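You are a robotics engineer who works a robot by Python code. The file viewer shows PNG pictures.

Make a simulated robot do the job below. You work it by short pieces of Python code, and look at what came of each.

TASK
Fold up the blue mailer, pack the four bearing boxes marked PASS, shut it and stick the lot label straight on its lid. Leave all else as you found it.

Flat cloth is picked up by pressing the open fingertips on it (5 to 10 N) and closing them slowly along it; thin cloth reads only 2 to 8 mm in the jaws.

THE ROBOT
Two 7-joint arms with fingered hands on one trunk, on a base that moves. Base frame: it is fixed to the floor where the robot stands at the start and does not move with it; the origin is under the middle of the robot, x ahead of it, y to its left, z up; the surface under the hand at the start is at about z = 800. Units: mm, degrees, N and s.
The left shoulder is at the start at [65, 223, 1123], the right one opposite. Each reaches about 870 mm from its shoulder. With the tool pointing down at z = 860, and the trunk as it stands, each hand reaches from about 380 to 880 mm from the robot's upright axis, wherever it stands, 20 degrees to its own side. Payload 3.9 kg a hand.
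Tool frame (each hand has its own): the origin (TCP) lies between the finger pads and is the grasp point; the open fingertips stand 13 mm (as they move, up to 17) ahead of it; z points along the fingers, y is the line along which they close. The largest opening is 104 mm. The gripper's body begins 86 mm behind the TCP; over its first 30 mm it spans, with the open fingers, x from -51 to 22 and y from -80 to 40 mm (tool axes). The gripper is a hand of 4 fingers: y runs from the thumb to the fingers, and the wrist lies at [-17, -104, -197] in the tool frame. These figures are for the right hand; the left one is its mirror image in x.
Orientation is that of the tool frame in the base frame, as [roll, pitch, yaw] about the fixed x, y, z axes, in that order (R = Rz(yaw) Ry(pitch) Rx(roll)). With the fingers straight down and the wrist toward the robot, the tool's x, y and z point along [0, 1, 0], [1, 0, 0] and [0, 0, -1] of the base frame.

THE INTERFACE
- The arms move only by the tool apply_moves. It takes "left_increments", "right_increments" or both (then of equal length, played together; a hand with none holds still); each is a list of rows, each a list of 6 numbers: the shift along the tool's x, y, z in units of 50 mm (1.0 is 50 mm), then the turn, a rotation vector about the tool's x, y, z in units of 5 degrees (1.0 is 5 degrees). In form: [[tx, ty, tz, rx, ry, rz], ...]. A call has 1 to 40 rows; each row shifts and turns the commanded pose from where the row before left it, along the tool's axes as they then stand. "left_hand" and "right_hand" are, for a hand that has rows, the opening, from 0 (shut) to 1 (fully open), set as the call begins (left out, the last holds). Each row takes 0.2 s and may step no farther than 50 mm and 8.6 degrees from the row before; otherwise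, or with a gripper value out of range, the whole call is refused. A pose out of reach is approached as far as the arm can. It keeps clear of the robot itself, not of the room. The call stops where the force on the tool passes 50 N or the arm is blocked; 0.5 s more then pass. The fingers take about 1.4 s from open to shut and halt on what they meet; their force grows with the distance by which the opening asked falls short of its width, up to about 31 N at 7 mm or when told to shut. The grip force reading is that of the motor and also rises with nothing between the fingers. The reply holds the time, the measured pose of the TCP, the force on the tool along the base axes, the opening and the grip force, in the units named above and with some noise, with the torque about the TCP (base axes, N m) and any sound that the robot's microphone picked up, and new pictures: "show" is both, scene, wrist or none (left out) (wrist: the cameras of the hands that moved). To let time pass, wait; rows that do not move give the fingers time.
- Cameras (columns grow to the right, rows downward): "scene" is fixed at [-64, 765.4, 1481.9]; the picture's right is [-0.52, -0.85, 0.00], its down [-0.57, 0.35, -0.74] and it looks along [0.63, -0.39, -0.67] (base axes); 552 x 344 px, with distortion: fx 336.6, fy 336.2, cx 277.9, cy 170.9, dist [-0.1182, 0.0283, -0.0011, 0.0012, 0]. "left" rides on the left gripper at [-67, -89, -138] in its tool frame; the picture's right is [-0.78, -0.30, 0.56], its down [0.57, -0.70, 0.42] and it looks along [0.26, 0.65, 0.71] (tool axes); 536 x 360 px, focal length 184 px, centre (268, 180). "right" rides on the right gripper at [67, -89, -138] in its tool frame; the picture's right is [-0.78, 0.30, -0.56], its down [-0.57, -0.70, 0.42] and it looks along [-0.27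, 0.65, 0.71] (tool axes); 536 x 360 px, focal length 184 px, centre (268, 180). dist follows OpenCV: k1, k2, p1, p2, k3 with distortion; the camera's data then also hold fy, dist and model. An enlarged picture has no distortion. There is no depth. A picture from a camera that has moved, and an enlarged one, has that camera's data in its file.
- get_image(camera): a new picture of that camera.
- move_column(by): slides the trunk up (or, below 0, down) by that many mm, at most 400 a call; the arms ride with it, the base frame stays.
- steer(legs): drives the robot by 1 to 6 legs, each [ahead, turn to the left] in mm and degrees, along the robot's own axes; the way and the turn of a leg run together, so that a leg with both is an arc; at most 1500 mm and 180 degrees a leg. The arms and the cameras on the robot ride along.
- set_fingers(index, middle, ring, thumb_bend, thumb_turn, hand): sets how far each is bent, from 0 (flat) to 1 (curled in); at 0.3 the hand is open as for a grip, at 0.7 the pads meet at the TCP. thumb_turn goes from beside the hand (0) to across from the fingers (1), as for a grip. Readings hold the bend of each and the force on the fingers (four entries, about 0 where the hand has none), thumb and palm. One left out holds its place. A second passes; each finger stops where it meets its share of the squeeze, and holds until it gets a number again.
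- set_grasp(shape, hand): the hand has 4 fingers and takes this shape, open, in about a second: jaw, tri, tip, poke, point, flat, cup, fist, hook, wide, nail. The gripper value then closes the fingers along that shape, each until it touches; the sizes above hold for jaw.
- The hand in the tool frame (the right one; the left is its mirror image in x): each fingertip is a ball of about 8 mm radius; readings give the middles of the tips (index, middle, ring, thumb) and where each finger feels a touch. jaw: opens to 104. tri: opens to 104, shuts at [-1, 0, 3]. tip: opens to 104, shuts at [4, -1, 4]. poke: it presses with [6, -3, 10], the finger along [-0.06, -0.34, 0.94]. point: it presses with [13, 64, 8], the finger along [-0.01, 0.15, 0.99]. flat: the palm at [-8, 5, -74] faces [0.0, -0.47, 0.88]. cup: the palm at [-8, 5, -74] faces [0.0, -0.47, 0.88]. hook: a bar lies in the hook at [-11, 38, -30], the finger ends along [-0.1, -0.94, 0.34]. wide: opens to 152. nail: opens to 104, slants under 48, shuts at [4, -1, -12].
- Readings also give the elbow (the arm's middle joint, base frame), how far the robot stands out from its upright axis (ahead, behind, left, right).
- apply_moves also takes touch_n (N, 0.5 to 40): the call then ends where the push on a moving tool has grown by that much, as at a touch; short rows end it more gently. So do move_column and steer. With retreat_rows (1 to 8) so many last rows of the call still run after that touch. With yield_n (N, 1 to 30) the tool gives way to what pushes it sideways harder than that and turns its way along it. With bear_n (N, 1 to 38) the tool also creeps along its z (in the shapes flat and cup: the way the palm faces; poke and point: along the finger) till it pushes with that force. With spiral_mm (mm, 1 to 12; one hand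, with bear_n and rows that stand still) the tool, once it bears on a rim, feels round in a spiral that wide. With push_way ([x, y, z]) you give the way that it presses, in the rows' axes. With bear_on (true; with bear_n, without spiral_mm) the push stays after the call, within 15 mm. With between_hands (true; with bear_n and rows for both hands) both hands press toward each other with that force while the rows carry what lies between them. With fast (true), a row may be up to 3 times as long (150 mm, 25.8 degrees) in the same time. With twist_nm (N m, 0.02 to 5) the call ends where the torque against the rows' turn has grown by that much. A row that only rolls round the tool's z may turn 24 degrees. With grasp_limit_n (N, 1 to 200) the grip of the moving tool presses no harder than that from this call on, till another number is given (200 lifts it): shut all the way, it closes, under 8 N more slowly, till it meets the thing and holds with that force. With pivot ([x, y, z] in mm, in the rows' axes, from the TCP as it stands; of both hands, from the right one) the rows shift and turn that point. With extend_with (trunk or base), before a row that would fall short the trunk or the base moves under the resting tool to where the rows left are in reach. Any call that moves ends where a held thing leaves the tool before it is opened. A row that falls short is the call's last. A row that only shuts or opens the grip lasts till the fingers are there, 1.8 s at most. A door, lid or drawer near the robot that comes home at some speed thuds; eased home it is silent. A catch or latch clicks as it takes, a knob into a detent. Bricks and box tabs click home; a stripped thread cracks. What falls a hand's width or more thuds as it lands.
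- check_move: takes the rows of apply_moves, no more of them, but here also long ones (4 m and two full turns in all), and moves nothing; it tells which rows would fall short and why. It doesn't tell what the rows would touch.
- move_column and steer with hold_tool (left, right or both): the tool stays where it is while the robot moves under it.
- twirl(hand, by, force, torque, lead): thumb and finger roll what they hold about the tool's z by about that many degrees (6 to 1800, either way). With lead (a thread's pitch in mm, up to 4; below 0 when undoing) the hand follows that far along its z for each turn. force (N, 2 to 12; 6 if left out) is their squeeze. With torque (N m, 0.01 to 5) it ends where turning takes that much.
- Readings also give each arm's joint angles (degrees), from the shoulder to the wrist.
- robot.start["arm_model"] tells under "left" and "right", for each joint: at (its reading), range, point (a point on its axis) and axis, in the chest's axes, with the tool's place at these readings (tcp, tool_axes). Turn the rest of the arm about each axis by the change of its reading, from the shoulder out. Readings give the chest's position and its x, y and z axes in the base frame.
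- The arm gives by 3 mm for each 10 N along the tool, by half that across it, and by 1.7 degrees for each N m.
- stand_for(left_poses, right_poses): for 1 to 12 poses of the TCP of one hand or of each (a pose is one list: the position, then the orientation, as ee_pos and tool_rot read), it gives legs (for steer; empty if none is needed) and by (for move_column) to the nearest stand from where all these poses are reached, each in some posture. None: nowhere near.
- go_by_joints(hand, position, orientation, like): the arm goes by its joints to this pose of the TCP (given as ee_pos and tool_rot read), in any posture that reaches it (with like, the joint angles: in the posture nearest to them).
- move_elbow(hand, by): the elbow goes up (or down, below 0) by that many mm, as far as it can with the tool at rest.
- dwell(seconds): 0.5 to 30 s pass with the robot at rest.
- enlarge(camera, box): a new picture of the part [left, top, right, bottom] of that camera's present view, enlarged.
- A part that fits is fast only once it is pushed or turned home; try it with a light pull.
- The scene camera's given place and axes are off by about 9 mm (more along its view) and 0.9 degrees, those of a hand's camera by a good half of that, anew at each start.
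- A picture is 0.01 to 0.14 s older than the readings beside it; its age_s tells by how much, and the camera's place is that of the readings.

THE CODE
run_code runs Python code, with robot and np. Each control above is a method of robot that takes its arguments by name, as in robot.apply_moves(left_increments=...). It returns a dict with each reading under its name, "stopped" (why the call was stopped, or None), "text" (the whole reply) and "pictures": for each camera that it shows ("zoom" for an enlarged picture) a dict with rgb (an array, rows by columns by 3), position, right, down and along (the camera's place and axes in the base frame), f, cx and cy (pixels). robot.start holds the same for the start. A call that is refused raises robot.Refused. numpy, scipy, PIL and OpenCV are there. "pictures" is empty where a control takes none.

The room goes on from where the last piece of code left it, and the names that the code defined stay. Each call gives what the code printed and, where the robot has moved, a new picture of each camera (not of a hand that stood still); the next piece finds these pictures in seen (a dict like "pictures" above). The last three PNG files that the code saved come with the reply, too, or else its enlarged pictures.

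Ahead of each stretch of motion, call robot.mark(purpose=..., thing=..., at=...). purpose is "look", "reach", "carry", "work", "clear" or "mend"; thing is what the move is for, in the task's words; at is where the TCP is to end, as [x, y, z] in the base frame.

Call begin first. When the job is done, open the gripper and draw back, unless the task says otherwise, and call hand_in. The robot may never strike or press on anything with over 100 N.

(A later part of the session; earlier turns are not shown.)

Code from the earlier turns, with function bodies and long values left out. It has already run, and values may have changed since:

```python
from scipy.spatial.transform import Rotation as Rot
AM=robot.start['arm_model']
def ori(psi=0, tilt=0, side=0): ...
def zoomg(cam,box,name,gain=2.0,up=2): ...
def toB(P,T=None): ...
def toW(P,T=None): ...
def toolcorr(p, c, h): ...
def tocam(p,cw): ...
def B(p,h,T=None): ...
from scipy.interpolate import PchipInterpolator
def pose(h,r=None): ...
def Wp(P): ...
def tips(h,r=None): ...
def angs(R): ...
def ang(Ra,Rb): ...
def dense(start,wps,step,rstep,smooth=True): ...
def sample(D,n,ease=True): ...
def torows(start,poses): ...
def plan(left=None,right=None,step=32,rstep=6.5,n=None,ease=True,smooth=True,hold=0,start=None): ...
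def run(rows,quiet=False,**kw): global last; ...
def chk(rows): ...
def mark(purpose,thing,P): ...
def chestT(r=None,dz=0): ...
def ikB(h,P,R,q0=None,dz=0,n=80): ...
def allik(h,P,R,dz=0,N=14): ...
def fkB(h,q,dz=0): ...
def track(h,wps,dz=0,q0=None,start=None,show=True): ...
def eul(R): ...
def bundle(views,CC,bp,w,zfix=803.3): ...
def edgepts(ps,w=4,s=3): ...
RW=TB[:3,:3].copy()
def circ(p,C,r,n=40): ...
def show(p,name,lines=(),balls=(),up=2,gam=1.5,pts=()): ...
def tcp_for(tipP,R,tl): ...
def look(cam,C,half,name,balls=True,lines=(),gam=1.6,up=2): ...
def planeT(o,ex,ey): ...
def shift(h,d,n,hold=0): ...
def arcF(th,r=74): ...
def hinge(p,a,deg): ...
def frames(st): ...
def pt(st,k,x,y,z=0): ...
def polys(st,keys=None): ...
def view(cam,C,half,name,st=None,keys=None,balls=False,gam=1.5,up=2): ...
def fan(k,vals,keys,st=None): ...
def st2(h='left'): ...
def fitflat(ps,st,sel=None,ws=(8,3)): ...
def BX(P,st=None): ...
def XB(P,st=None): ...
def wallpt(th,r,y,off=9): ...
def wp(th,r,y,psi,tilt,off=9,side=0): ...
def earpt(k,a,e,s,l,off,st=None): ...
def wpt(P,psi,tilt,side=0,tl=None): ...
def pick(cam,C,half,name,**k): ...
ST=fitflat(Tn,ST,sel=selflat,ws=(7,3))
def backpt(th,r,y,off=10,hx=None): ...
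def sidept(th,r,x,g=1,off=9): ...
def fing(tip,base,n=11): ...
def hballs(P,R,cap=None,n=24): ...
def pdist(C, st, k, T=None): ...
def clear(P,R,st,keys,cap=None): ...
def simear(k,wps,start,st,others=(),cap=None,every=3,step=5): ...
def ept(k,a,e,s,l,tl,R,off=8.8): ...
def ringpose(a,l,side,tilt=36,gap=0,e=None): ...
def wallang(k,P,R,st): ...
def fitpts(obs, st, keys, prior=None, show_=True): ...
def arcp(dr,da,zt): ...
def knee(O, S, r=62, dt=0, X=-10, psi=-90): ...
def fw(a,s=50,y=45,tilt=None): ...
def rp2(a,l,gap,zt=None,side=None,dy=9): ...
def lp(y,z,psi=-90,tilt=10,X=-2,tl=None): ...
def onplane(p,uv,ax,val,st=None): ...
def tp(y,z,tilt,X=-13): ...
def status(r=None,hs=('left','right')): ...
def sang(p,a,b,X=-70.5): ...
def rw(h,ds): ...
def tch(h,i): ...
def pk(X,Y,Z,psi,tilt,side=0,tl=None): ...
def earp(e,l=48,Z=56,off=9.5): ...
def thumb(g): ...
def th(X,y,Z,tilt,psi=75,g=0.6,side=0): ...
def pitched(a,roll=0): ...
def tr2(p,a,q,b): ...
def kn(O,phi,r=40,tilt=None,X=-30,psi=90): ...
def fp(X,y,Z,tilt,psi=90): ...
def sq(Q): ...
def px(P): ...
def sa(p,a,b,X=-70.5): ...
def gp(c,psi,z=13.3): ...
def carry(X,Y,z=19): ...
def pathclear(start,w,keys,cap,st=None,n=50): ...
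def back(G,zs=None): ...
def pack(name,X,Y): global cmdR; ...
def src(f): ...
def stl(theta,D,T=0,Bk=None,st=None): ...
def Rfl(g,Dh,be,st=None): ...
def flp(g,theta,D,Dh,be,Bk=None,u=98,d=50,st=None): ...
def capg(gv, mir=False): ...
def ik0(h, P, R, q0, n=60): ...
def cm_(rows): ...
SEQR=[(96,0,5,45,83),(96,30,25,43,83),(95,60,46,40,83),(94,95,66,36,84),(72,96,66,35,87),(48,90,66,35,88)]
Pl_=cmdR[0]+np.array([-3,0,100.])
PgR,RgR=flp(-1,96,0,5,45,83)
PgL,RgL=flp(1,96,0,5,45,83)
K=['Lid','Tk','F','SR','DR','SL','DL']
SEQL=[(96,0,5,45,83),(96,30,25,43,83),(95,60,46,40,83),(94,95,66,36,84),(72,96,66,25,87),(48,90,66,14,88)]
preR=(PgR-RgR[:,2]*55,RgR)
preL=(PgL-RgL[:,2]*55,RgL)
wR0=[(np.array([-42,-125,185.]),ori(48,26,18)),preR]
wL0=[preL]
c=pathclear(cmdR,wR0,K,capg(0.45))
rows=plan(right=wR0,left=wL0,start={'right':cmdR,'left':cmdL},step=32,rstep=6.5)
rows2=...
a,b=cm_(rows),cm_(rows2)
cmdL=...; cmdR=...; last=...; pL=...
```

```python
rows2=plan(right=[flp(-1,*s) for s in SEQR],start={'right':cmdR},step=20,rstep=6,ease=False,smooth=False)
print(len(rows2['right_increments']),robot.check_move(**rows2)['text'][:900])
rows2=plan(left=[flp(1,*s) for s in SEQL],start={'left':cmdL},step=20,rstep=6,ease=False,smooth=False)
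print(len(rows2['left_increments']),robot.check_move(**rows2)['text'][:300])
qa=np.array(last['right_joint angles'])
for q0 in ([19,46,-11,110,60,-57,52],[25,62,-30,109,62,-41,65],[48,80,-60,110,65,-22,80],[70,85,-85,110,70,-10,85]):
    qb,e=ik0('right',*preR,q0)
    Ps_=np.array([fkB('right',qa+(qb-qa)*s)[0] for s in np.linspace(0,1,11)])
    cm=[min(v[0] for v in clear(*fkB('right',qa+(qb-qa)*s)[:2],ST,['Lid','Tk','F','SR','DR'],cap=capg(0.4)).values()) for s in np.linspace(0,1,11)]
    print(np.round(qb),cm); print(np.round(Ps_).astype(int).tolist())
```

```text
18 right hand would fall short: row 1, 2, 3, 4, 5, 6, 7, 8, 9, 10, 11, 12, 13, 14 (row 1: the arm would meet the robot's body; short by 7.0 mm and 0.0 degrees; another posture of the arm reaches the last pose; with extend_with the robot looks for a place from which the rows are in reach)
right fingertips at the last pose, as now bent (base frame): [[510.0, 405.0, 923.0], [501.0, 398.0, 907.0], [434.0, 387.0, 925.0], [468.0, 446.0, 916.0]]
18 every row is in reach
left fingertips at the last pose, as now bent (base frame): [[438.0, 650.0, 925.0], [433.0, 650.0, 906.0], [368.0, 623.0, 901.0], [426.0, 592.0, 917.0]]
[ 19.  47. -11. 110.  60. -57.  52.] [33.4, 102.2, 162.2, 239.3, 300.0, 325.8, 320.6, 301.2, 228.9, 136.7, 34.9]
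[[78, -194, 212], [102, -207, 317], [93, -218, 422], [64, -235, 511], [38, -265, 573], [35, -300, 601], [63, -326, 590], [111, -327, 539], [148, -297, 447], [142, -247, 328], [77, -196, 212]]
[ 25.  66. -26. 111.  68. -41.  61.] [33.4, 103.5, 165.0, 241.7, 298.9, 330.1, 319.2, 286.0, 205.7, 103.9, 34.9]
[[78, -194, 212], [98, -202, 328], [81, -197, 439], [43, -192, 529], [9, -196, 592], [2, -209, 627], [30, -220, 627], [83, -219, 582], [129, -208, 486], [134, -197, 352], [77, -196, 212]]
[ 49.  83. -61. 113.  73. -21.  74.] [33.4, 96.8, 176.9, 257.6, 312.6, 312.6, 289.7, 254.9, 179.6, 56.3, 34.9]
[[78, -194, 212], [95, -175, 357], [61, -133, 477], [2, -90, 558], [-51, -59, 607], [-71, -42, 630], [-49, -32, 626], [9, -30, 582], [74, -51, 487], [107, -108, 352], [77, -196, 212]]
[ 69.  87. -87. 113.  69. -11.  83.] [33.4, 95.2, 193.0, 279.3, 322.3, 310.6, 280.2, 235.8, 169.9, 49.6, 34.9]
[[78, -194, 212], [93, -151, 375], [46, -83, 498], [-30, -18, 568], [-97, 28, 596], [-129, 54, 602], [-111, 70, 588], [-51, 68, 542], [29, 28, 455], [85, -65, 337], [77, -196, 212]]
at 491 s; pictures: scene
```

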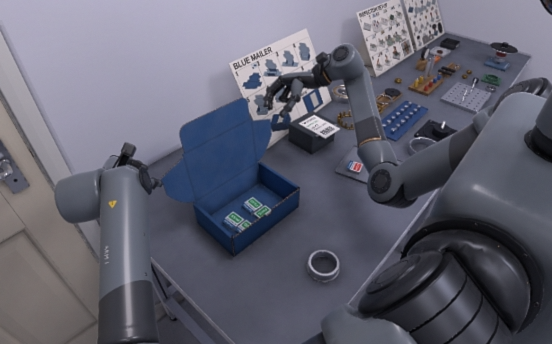

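```python
from scipy.optimize import minimize
cap4=capg(0.4); rgR=np.array(AM['right']['range'])
def fastclear(P,R):
    C,r,nm=hballs(P,R,cap4,n=4)
    # lid+flap as a slab; table and dispenser by height
    Q=(C-np.array([ST['x'],ST['y'],0]))@Rot.from_euler('z',ST['yaw'],degrees=True).as_matrix()
    def box(lo,hi): return np.linalg.norm(np.maximum(np.maximum(lo-Q,Q-hi),0),axis=1)-r
    return min(box(np.array([80,-170,70]),np.array([100,170,195])).min(),box(np.array([85,-104,70]),np.array([108,104,282])).min(),(C[:,2]-r-110).min(),(190+0.3*C[:,2]-C[:,0]-r).min())
def seg(q0,q1,n=7):
    o=[fkB('right',q0+(q1-q0)*s) for s in np.linspace(0,1,n)]
    return o
def cost(x,qb):
    o=seg(qa,x)+seg(x,qb)[1:]
    Ps=np.array([a[0] for a in o]); L=np.linalg.norm(np.diff(Ps,axis=0),axis=1).sum()
    A=sum(ang(o[i][1],o[i+1][1]) for i in range(len(o)-1))
    pen=sum(max(0,26-fastclear(a[0],a[1]))**2 for a in o[1:-1])
    return L+1.2*A+0.5*(np.abs(x-qa).max()+np.abs(x-qb).max())+0.5*pen+10*np.sum(np.maximum(0,np.abs(x-rgR.mean(1))-(rgR[:,1]-rgR[:,0])/2+10)**2)
import time
res_=[]
for q0 in ([25,62,-30,109,62,-41,65],[48,80,-60,110,65,-22,80]):
    qb,e=ik0('right',*preR,q0)
    t0=time.time()
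    s=minimize(cost,np.array([60,70,-70,105,-110,20,150.]),args=(qb,),method='Powell',options=dict(maxfev=900,xtol=0.5,ftol=1e-3))
    o=seg(qa,s.x)+seg(s.x,qb)[1:]; Ps=np.array([a[0] for a in o])
    print(np.round(qb),np.round(s.x),round(s.fun),round(np.linalg.norm(np.diff(Ps,axis=0),axis=1).sum()),round(sum(ang(o[i][1],o[i+1][1]) for i in range(len(o)-1))),round(time.time()-t0,1))
    print(np.round(Ps).astype(int).tolist(),[round(fastclear(a[0],a[1])) for a in o]); res_.append((s.x,qb))
```

```text
[ 25.  66. -26. 111.  68. -41.  61.] [-16.   4.  -0. 112. -85.  10. 139.] 627 352 128 14.4
[[78, -194, 212], [88, -203, 223], [86, -201, 237], [74, -193, 248], [54, -188, 251], [31, -189, 241], [5, -198, 210], [30, -207, 261], [61, -212, 282], [90, -208, 280], [108, -199, 259], [105, -194, 232], [77, -196, 212]] [23, 25, 28, 32, 40, 51, 35, 64, 70, 65, 47, 24, 24]
[ 49.  83. -61. 113.  73. -21.  74.] [ -3.  47. -11. 100. -68.   5. 162.] 700 456 106 8.3
[[78, -194, 212], [102, -225, 257], [107, -229, 293], [99, -218, 307], [86, -208, 296], [73, -211, 256], [55, -237, 185], [75, -202, 238], [92, -180, 266], [104, -169, 271], [109, -168, 258], [101, -179, 235], [77, -196, 212]] [23, 62, 88, 93, 78, 47, 52, 30, 49, 46, 45, 25, 24]
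at 491 s; pictures: none, as the robot has not moved
```

```python
def gbj(h,P,R,like):
    global last
    last=robot.go_by_joints(hand=h,position=[float(v) for v in Wp(P)],orientation=[float(v) for v in Rot.from_matrix(RW@R).as_euler('xyz',degrees=True)],like=[float(v) for v in like])
    status(hs=[h])
qb,e=ik0('right',*preR,[22,56,-19,110,64,-49,56])
best=None
s=minimize(lambda x:cost(x,qb)+3*max(0,14-x[1])**2,np.array([-14,14,0,112,-85,10,139.]),method='Powell',options=dict(maxfev=700,xtol=0.5,ftol=1e-3))
qm=s.x; o=seg(qa,qm,11)+seg(qm,qb,11)[1:]; Ps=np.array([a[0] for a in o])
cl=[min(v[0] for v in clear(a[0],a[1],ST,['Lid','Tk','F','SR','DR'],cap=cap4).values()) for a in o]
print(np.round(qm),np.round(qb),round(np.linalg.norm(np.diff(Ps,axis=0),axis=1).sum())); print(np.round(Ps).astype(int).tolist()); print(cl); print([np.round(a[2][3]).astype(int).tolist() for a in o[::2]])
```

```text
[-17.  13.  -6. 112. -70.   4. 126.] [ 21.  57. -18. 111.  65. -49.  57.] 386
[[78, -194, 212], [86, -203, 224], [89, -206, 239], [87, -203, 252], [80, -198, 263], [70, -191, 270], [57, -186, 272], [44, -184, 267], [31, -185, 253], [16, -189, 227], [0, -194, 190], [19, -211, 211], [39, -226, 225], [58, -237, 231], [76, -243, 233], [92, -243, 230], [102, -239, 224], [107, -231, 218], [105, -221, 213], [94, -209, 210], [77, -196, 212]]
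[33.4, 40.0, 46.0, 52.4, 58.6, 64.2, 68.5, 71.0, 72.5, 69.3, 65.9, 71.9, 65.7, 61.4, 58.9, 55.7, 50.5, 43.1, 34.6, 30.3, 34.9]
[[-302, -157, 188], [-338, -188, 159], [-383, -216, 137], [-435, -241, 124], [-491, -264, 122], [-550, -282, 132], [-509, -324, 139], [-468, -363, 157], [-429, -396, 186], [-396, -425, 223], [-371, -448, 268]]
at 491 s; pictures: none, as the robot has not moved
```

```python
Pm_,Rm_,_=fkB('right',qm)
mark('mend','right wrist posture for the dust flap',preR[0])
try:
    gbj('right',Pm_,Rm_,qm)
    q1_=np.array(last['right_joint angles'])
    o=seg(q1_,qb,11); print([min(v[0] for v in clear(a[0],a[1],ST,['Lid','Tk','F','SR','DR'],cap=cap4).values()) for a in o])
    if np.abs(q1_-qm).max()<12:
        gbj('right',*preR,qb); cmdR=preR
        rows2=plan(right=[flp(-1,*s) for s in SEQR],left=[flp(1,*s) for s in SEQL],start={'right':cmdR,'left':cmdL},step=20,rstep=6,ease=False,smooth=False)
        print(cm_(rows2))
except robot.Refused as e: print('refused',e)
p=view('scene',np.array([70,0,150.]),230,'s1.png',st=ST,keys=['F','Lid','DL','DR','Tk'])
```

```text
t 493.9 stopped: None []
  right [  -0.6 -193.8  189. ] [13.5 59.  43.8] F [-0.2 -0.   0.4] gap 40.3 ff [0.0, 0.0, 0.0, 0.0, 0.0, 0.0] q [-10, 51, -21, 112, -85, -23, 172]
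    tips [[18.2, -198.4, 211.8], [21.8, -211.8, 197.3], [-40.7, -241.5, 184.0], [-17.2, -178.3, 169.4]]
[66.4, 72.4, 70.8, 80.6, 90.9, 95.8, 93.0, 82.0, 64.1, 44.3, 35.2]
at 494 s; pictures: scene, right, s1.png
```

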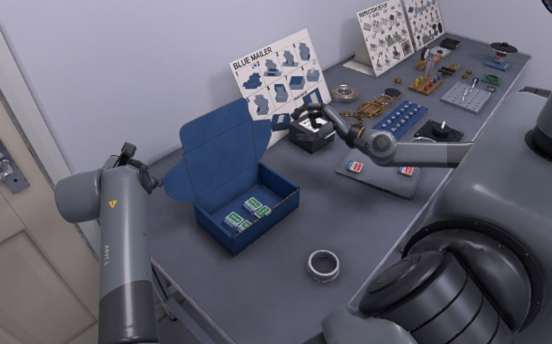

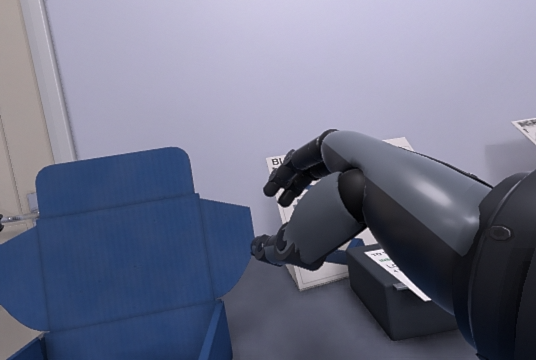

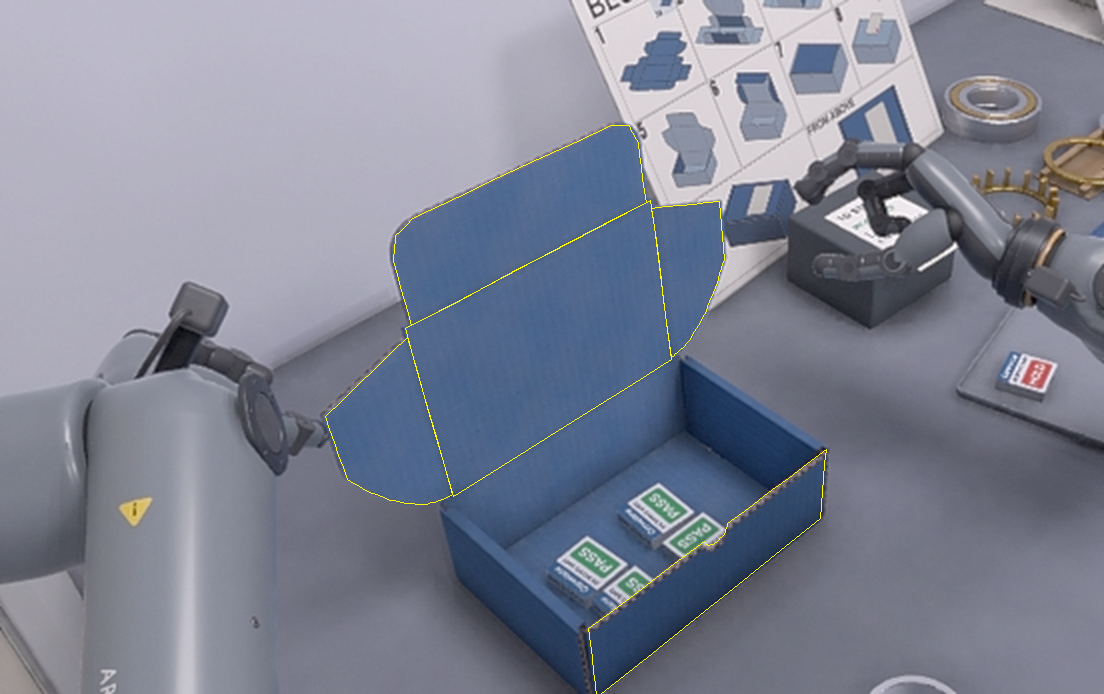

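```python
Plab2=look('right',np.array([50,-380,60.]),90,'s2.png',balls=False)
Plab_s2=look('scene',np.array([50,-380,60.]),90,'s3.png',balls=False)
cmdR=(Pm_,Rm_)
w=[(np.array([50,-212,208.]),ori(0,25,48)),preR]
print(pathclear(cmdR,w,K,cap4))
track('right',w)
rows=plan(right=w,start={'right':cmdR},step=25,rstep=6.0); print(len(rows['right_increments']),cm_(rows))
o=seg(q1_,qb,11); print([np.round(a[0]).astype(int).tolist() for a in o])
```

```text
{'Lid': (78.6, 'i0', 49), 'Tk': (83.1, 'i0', 49), 'F': (120.0, 't23', 0), 'SR': (109.9, 't0', 0), 'DR': (34.9, 'm0', 49), 'SL': (299.1, 't0', 0), 'DL': (285.0, 'i0', 49)}
right end q [58, 85, -73, 113, 71, -16, 77] worst margin 27 err 0.1 elbow [-351. -481.  435.]
9 every row is in reach
[[-2, -193, 191], [25, -220, 212], [48, -247, 225], [68, -269, 230], [85, -284, 229], [97, -292, 223], [104, -290, 215], [107, -278, 207], [103, -257, 203], [93, -229, 204], [77, -196, 213]]
at 494 s; pictures: scene, s2.png, s3.png
```

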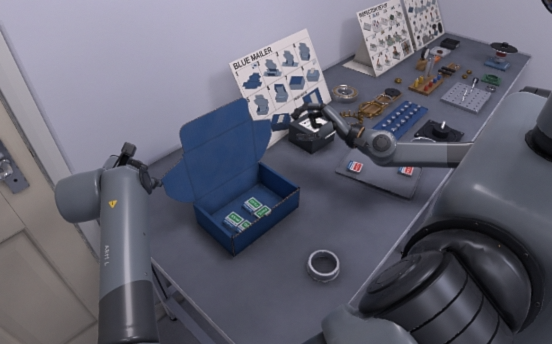

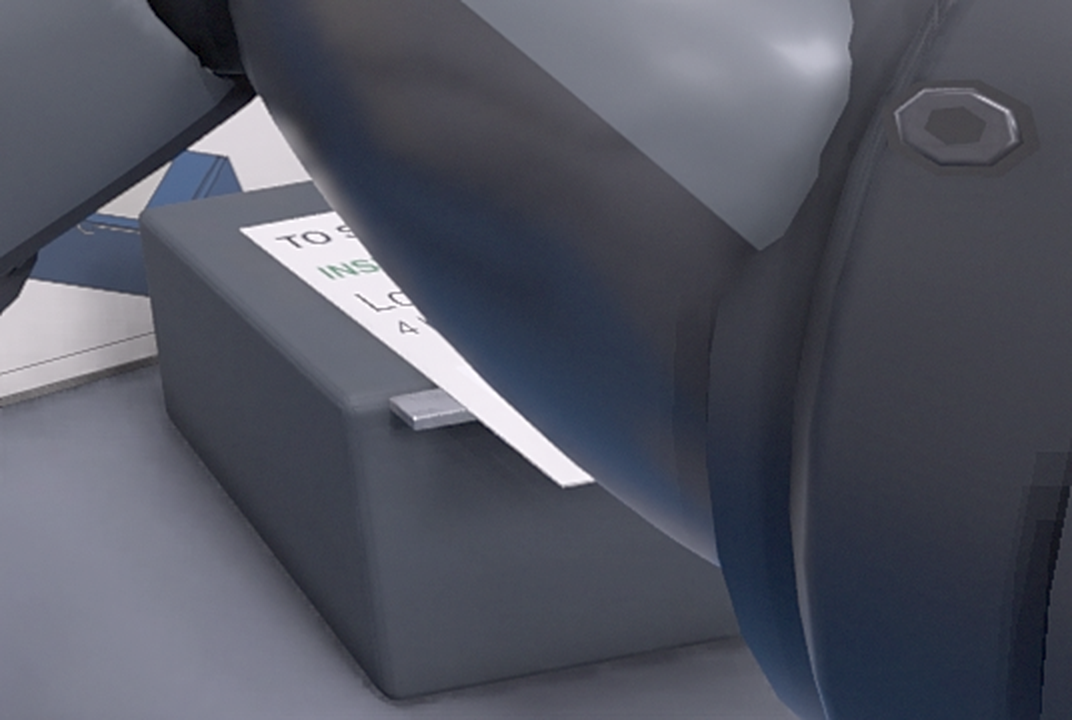

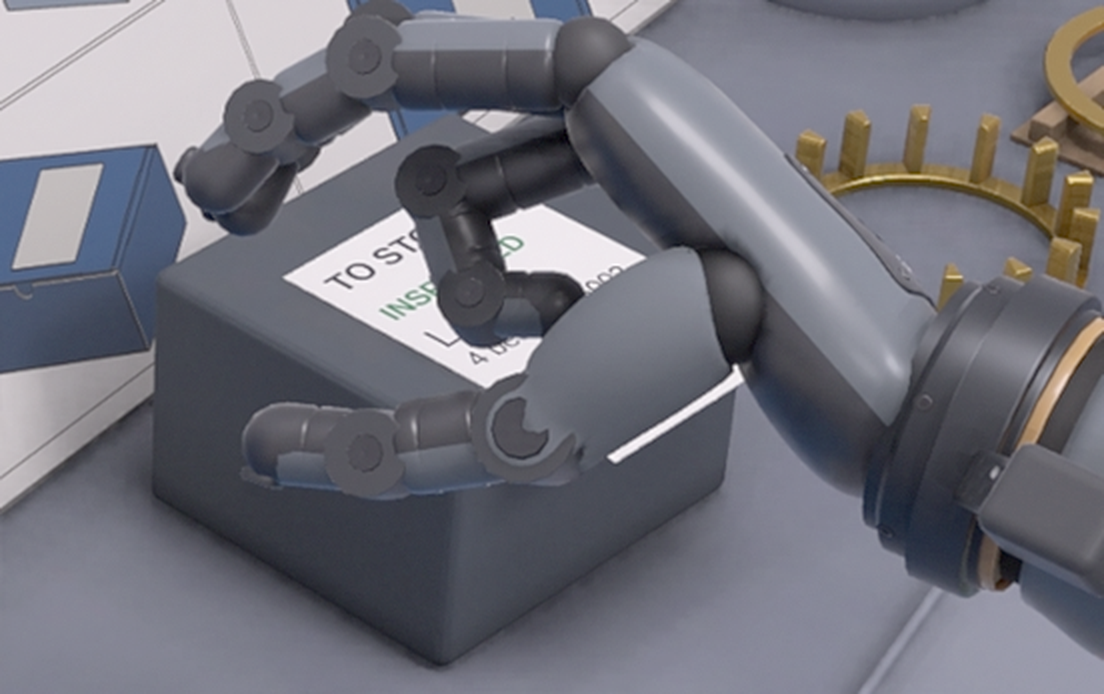

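```python
mark('reach','right dust flap of the blue mailer',preR[0])
gbj('right',*preR,qb); cmdR=preR
rows2=plan(right=[flp(-1,*s) for s in SEQR],left=[flp(1,*s) for s in SEQL],start={'right':cmdR,'left':cmdL},step=20,rstep=6,ease=False,smooth=False)
print(cm_(rows2))
pR=view('right',PgR+np.array([0,20,-10.]),110,'s2.png',st=ST,keys=['Lid','DR','Tk','Bk'])
p=view('scene',np.array([70,0,150.]),230,'s1.png',st=ST,keys=['F','Lid','DL','DR','Tk'])
Plab_s3=look('scene',np.array([50,-380,60.]),90,'s3.png',balls=False)
```

```text
t 497.6 stopped: None []
  right [  76.4 -194.8  210.9] [-7.6 -0.2 44.9] F [ 0.3 -0.1 -0.2] gap 40.3 ff [0.0, 0.0, 0.0, 0.0, 0.0, 0.0] q [21, 57, -18, 111, 64, -49, 58]
    tips [[105.6, -189.7, 215.2], [103.2, -203.1, 200.6], [61.8, -253.1, 228.0], [47.2, -188.6, 208.7]]
every row is in reach
at 498 s; pictures: scene, right, s2.png, s1.png, s3.png
```

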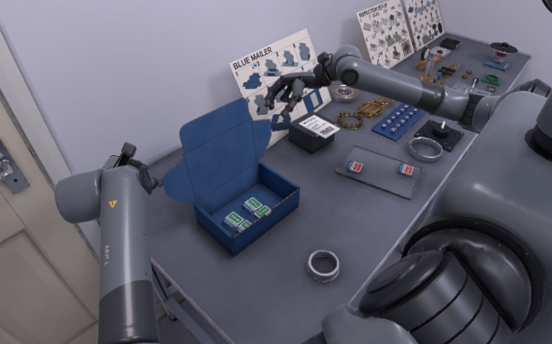

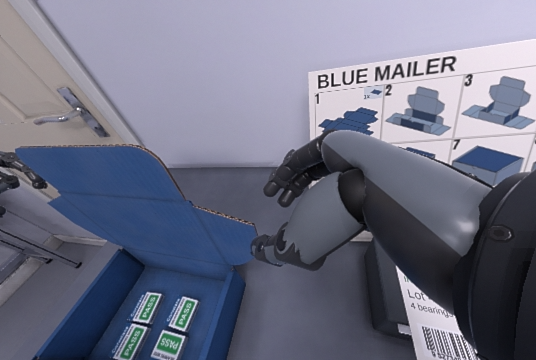

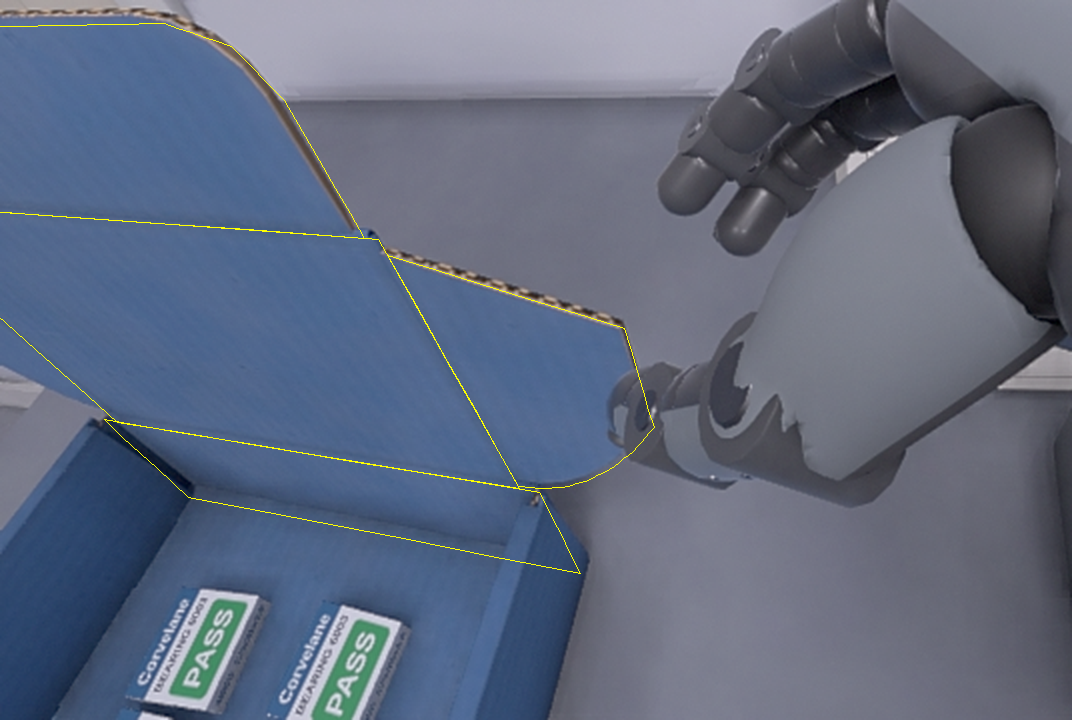

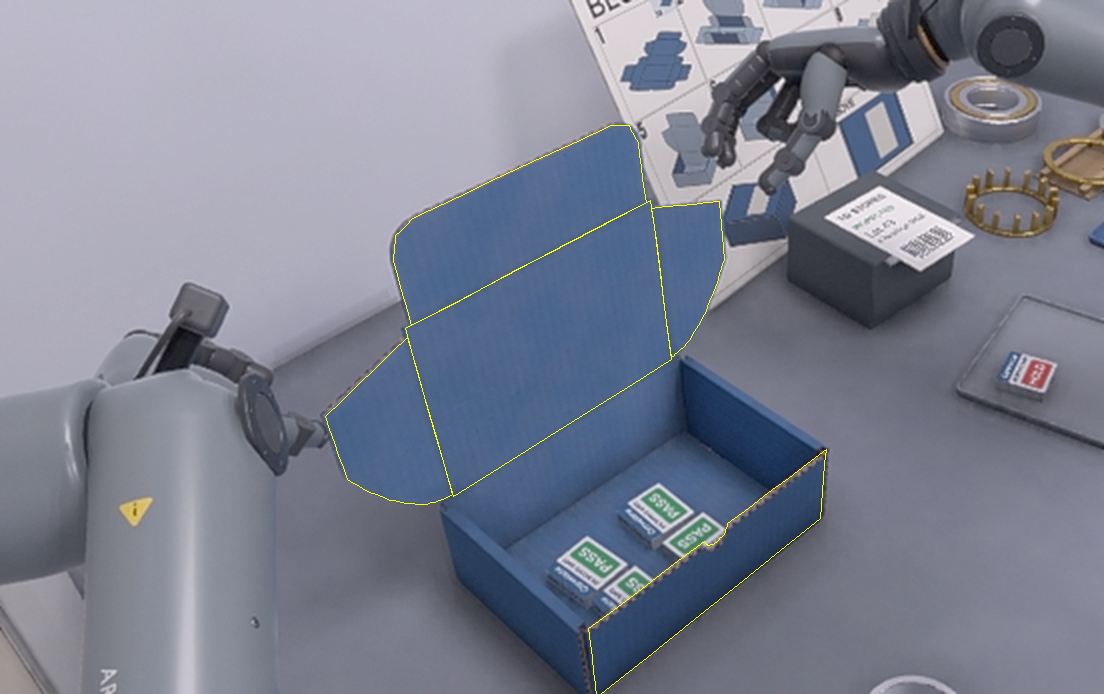

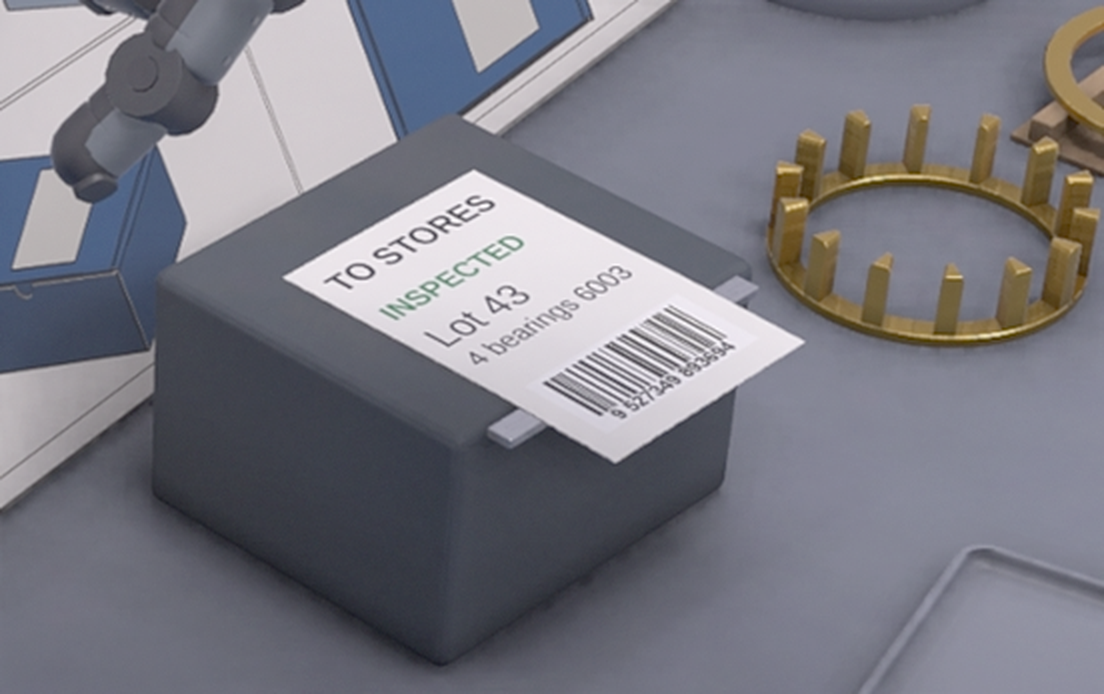

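```python
print(tr2(pR,(627,323),p,(722,202)), pt(ST,'DR',258,-169,-1.5))
print(tr2(pL,(444,323),p,(323,413)), pt(ST,'DL',258,169,-1.5))
print(tr2(pL,(700,238),pR,(376,234)))
print(pt(ST,'Lid',287.5,103.5,-1.5),pt(ST,'Lid',287.5,-103.5,-1.5))
st_=fitpts([(pR,(627,323),'DR',(258,-169,-1.5)),(p,(722,202),'DR',(258,-169,-1.5)),(pL,(444,323),'DL',(258,169,-1.5)),(p,(323,413),'DL',(258,169,-1.5)),(pL,(686,254),'DL',(281,103.5,-1.5)),(pR,(388,249),'DR',(281,-103.5,-1.5))],ST,['Lid','y','DL','DR','yaw'],prior={'yaw':1.0})
print(PgR,PgL)
```

```text
[  93.1 -171.   184.5] [1.7 1.7]
[  81.9831893  -172.06679383  184.45034433] [  83.79063712 -171.01464187  183.92289821]
[ 99.1 168.9 182.3] [0.7 0.7]
[101.55606635 167.33715924 182.29732725] [ 97.41919208 168.40185536 183.92289821]
[171.9  -4.3 107.1] [2.6 2.6]
[167.39165169  -8.64669749 107.06972034]
[ 97.88166559 102.50274172 213.40724919] [  89.53518371 -105.36475806  213.40724919]
{'Lid': 1.0, 'y': 2.0, 'DL': -2.9, 'DR': 1.6, 'yaw': -2.2} res [1.7 2.1 0.8 0.7 0.2 1.3]
[  81.89127864 -157.8157675   172.98848807] [ 94.46770836 155.39775634 172.98848807]
at 498 s; pictures: none, as the robot has not moved
```

```python
ST['y']=2.2
gR=(PgR+np.array([-0.5,-1,0.5]),RgR); gL=(PgL+np.array([1.5,-0.3,0.]),RgL)
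mark('reach','dust flaps of the blue mailer',gR[0])
rows=plan(right=[gR],left=[gL],start={'right':cmdR,'left':cmdL},step=16)
run(rows,right_hand=0.3,left_hand=0.3); cmdR,cmdL=gR,gL
Z6=[[0.]*6]
run({'right_increments':Z6*2,'left_increments':Z6*2},right_hand=0,left_hand=0,grasp_limit_n=200)
print(last.get('left_touch'),last.get('right_touch'))
pR=view('right',PgR+np.array([0,20,-10.]),110,'s2.png',st=ST,keys=['Lid','DR','Tk','Bk'])
pL=view('left',PgL+np.array([0,-20,-10.]),110,'s3.png',st=ST,keys=['Lid','DL','Tk','Bk'])
p=view('scene',np.array([70,0,150.]),230,'s1.png',st=ST,keys=['F','Lid','DL','DR','Tk'])
```

```text
t 499.1 stopped: None []
  left [ 98.4 154.4 172.6] [  2.5   0.2 -45. ] F [ 0.4 -0.3 -0.3] gap 31.0 ff [0.0, 0.0, 0.0, 0.0, 0.0, 0.0] q [28, 51, -28, 103, 64, -44, 53]
    tips [[121.8, 146.4, 175.9], [121.1, 160.6, 161.7], [89.3, 213.3, 190.2], [74.7, 150.7, 171.2]]
  right [  81.4 -156.9  172.9] [-7.5 -0.  44.9] F [-0.3 -0.3  0.6] gap 32.7 ff [0.1, 0.0, 0.0, 0.0, 0.0, 0.0] q [22, 50, -24, 109, 55, -47, 61]
    tips [[105.8, -150.5, 176.0], [104.3, -165.5, 162.3], [66.7, -215.2, 190.0], [56.6, -152.2, 172.3]]
t 501.4 stopped: None []
  left [ 98.8 154.1 172.8] [  2.4   0.4 -45. ] F [ 0.8 -0.9  0. ] gap 0.3 ff [15.4, 13.3, 0.0, 0.0, 28.4, 0.0] q [28, 51, -28, 103, 64, -44, 53]
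    tips [[103.0, 146.6, 174.1], [101.8, 159.9, 162.8], [88.8, 217.3, 194.2], [89.4, 153.4, 171.0]]
  right [  81.6 -156.4  172.6] [-7.5 -0.  44.9] F [-0.   1.6  0.3] gap 0.1 ff [16.6, 12.3, 0.2, 0.1, 28.6, 0.0] q [22, 50, -24, 109, 55, -47, 61]
    tips [[88.0, -149.9, 174.1], [85.9, -163.0, 162.7], [65.9, -220.4, 195.2], [74.0, -154.6, 171.6]]
[[-6.8, -0.2, 4.2], [11.3, 0.2, 2.6], None, [0.5, -3.6, 3.0]] [[7.6, 0.2, 4.0], [-10.6, 1.0, 2.9], None, [-1.2, -2.3, 3.4]]
at 501 s; pictures: scene, right, left, s2.png, s3.png, s1.png
```

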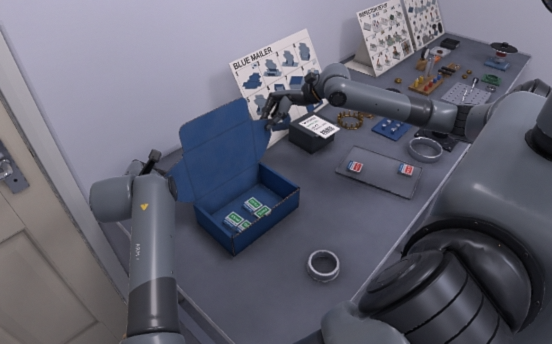

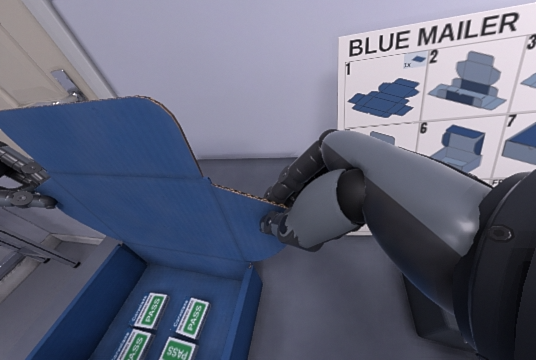

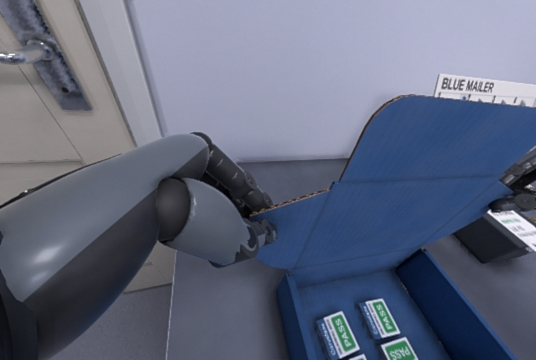

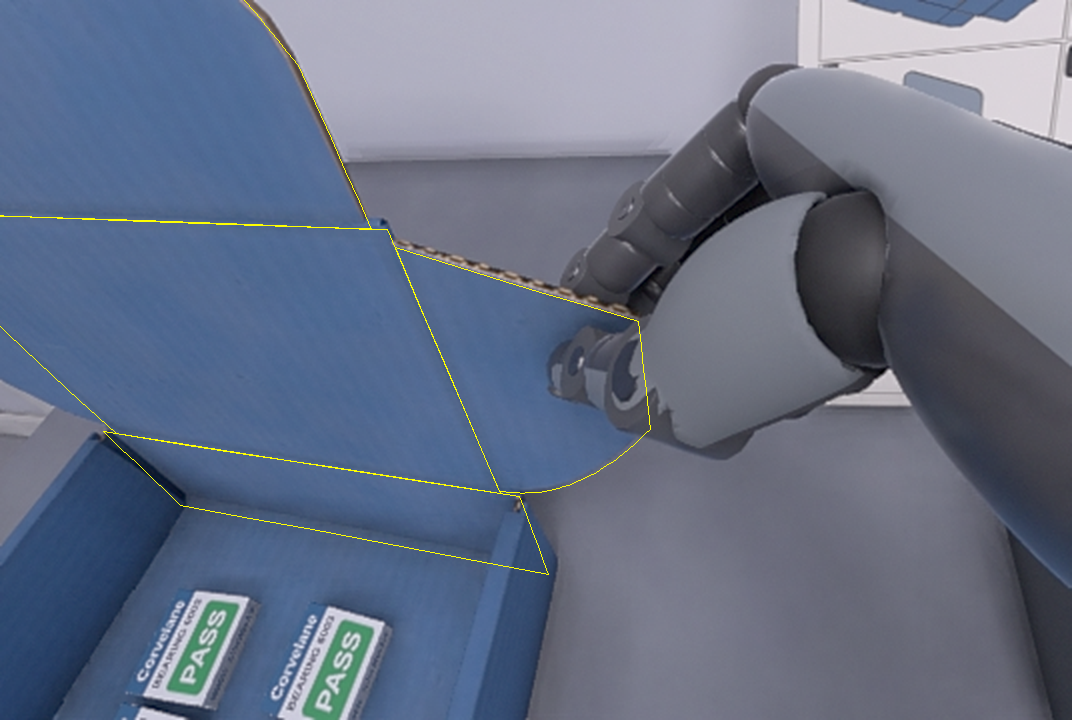

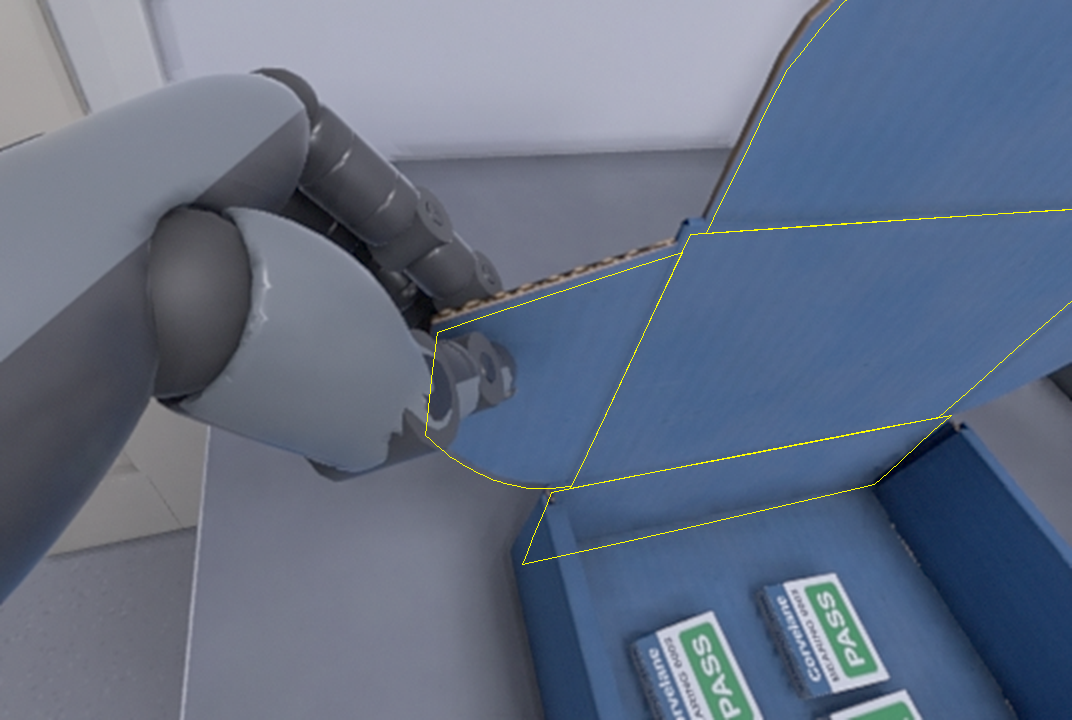

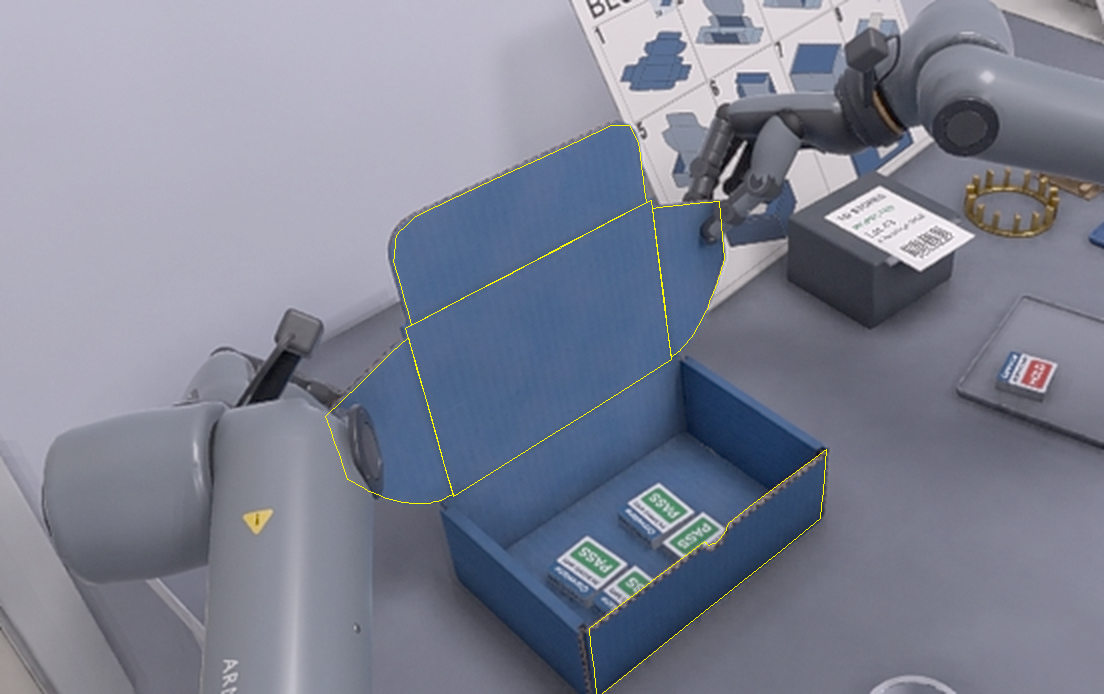

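```python
PIN={}
for g,h,cmd in((-1,'right',cmdR),(1,'left',cmdL)):
    P,R=pose(h); t=last[h+'_touch']; tl_=(np.array(t[3])+(np.array(t[0])+np.array(t[1]))/2)/2
    Cw=P+R@tl_; T_=frames(ST)['DL' if g>0 else 'DR']; q=(np.linalg.inv(T_)@np.r_[Cw,1])[:3]
    PIN[h]=dict(tl=tl_,u=q[0]-146.5,d=abs(q[1])-103.5,off=cmd[0]-P); print(h,np.round(q,1),{k:np.round(v,1) for k,v in PIN[h].items()})
def flq(g,theta,D,Dh,be,Bk,st=None):
    h='left' if g>0 else 'right'; I=PIN[h]
    s=stl(theta,D,Bk=Bk,st=st); R=Rfl(g,Dh,be,s)
    C=pt(s,'DL' if g>0 else 'DR',146.5+I['u'],g*(103.5+I['d']),-1.2)
    return (C-R@I['tl']+I['off']*0.6,R)
def seqrows(SR_,SL_,n,st=None,ease=True):
    # same parameter steps for both hands
    v=np.minimum(1,np.minimum((np.arange(n)+1)/2.0,(n-np.arange(n))/2.5)) if ease else np.ones(n); u=np.cumsum(v)/v.sum()
    out={};end={}
    for g,h,S_,cmd in((-1,'right',SR_,cmdR),(1,'left',SL_,cmdL)):
        if S_ is None: continue
        A=np.array(S_,float); f=PchipInterpolator(np.linspace(0,1,len(A)),A) 
        d0=cmd[0]-flq(g,*A[0],st=st)[0]
        ps=[]
        for s in u:
            P,R=flq(g,*f(s),st=st); ps.append((P+d0*max(0,1-2*s),R))
        out[h+'_increments']=torows(cmd,ps); end[h]=ps[-1]
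    return out,end
S1_=[(96,0,5,45,83),(96,30,25,43,83),(95.5,62,47,40,83)]
rows,end=seqrows(S1_,S1_,12); print(cm_(rows))
mark('work','dust flaps of the blue mailer',end['right'][0])
run(rows,grasp_limit_n=9); cmdR,cmdL=end['right'],end['left']
print(last.get('left_touch'),last.get('right_touch'))
S_=stl(95.5,62,Bk=83)
pR=view('right',cmdR[0]+np.array([0,20,-30.]),130,'s2.png',st=S_,keys=['Lid','DR','Tk','Bk'])
pL=view('left',cmdL[0]+np.array([0,-20,-30.]),130,'s3.png',st=S_,keys=['Lid','DL','Tk','Bk'])
p=view('scene',np.array([70,0,150.]),230,'s1.png',st=S_,keys=['F','Lid','DL','DR','Tk'])
```

```text
right [ 243.  -152.8    0.5] {'tl': array([-1.4, -0.8,  3.4]), 'u': np.float64(96.5), 'd': np.float64(49.3), 'off': array([-0.2, -2.4,  0.9])}
left [243.8 153.7  -3.3] {'tl': array([ 1.4, -1.8,  3.2]), 'u': np.float64(97.3), 'd': np.float64(50.2), 'off': array([-2.8,  1. ,  0.2])}
every row is in reach
t 504.4 stopped: None []
  left [ 47.5 134.7 177.4] [ 45.   -0.  -50.3] F [-0.6  3.4  0.2] gap 0.3 ff [7.3, 3.9, 0.0, 0.1, 8.4, 0.0] q [10, 29, -30, 120, -9, -66, 109]
    tips [[57.3, 133.7, 179.9], [46.5, 140.3, 166.4], [-4.3, 180.8, 195.9], [41.5, 125.8, 175.5]]
  right [  37.7 -133.1  177.2] [-49.7   0.1  49.9] F [ 0.4 -4.6 -0.3] gap 0.1 ff [6.8, 3.5, 0.0, 0.0, 7.4, 0.0] q [8, 25, -30, 121, -15, -70, 110]
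    tips [[48.8, -132.3, 179.2], [37.2, -140.4, 166.8], [-18.4, -174.3, 196.7], [34.3, -124.7, 175.6]]
[[-8.5, 1.4, 5.0], [9.8, -2.3, 3.8], None, [1.3, -4.0, 2.0]] [[7.9, 2.3, 5.0], [-10.0, -0.4, 3.7], None, [0.7, -1.5, 1.8]]
at 504 s; pictures: scene, right, left, s2.png, s3.png, s1.png
```

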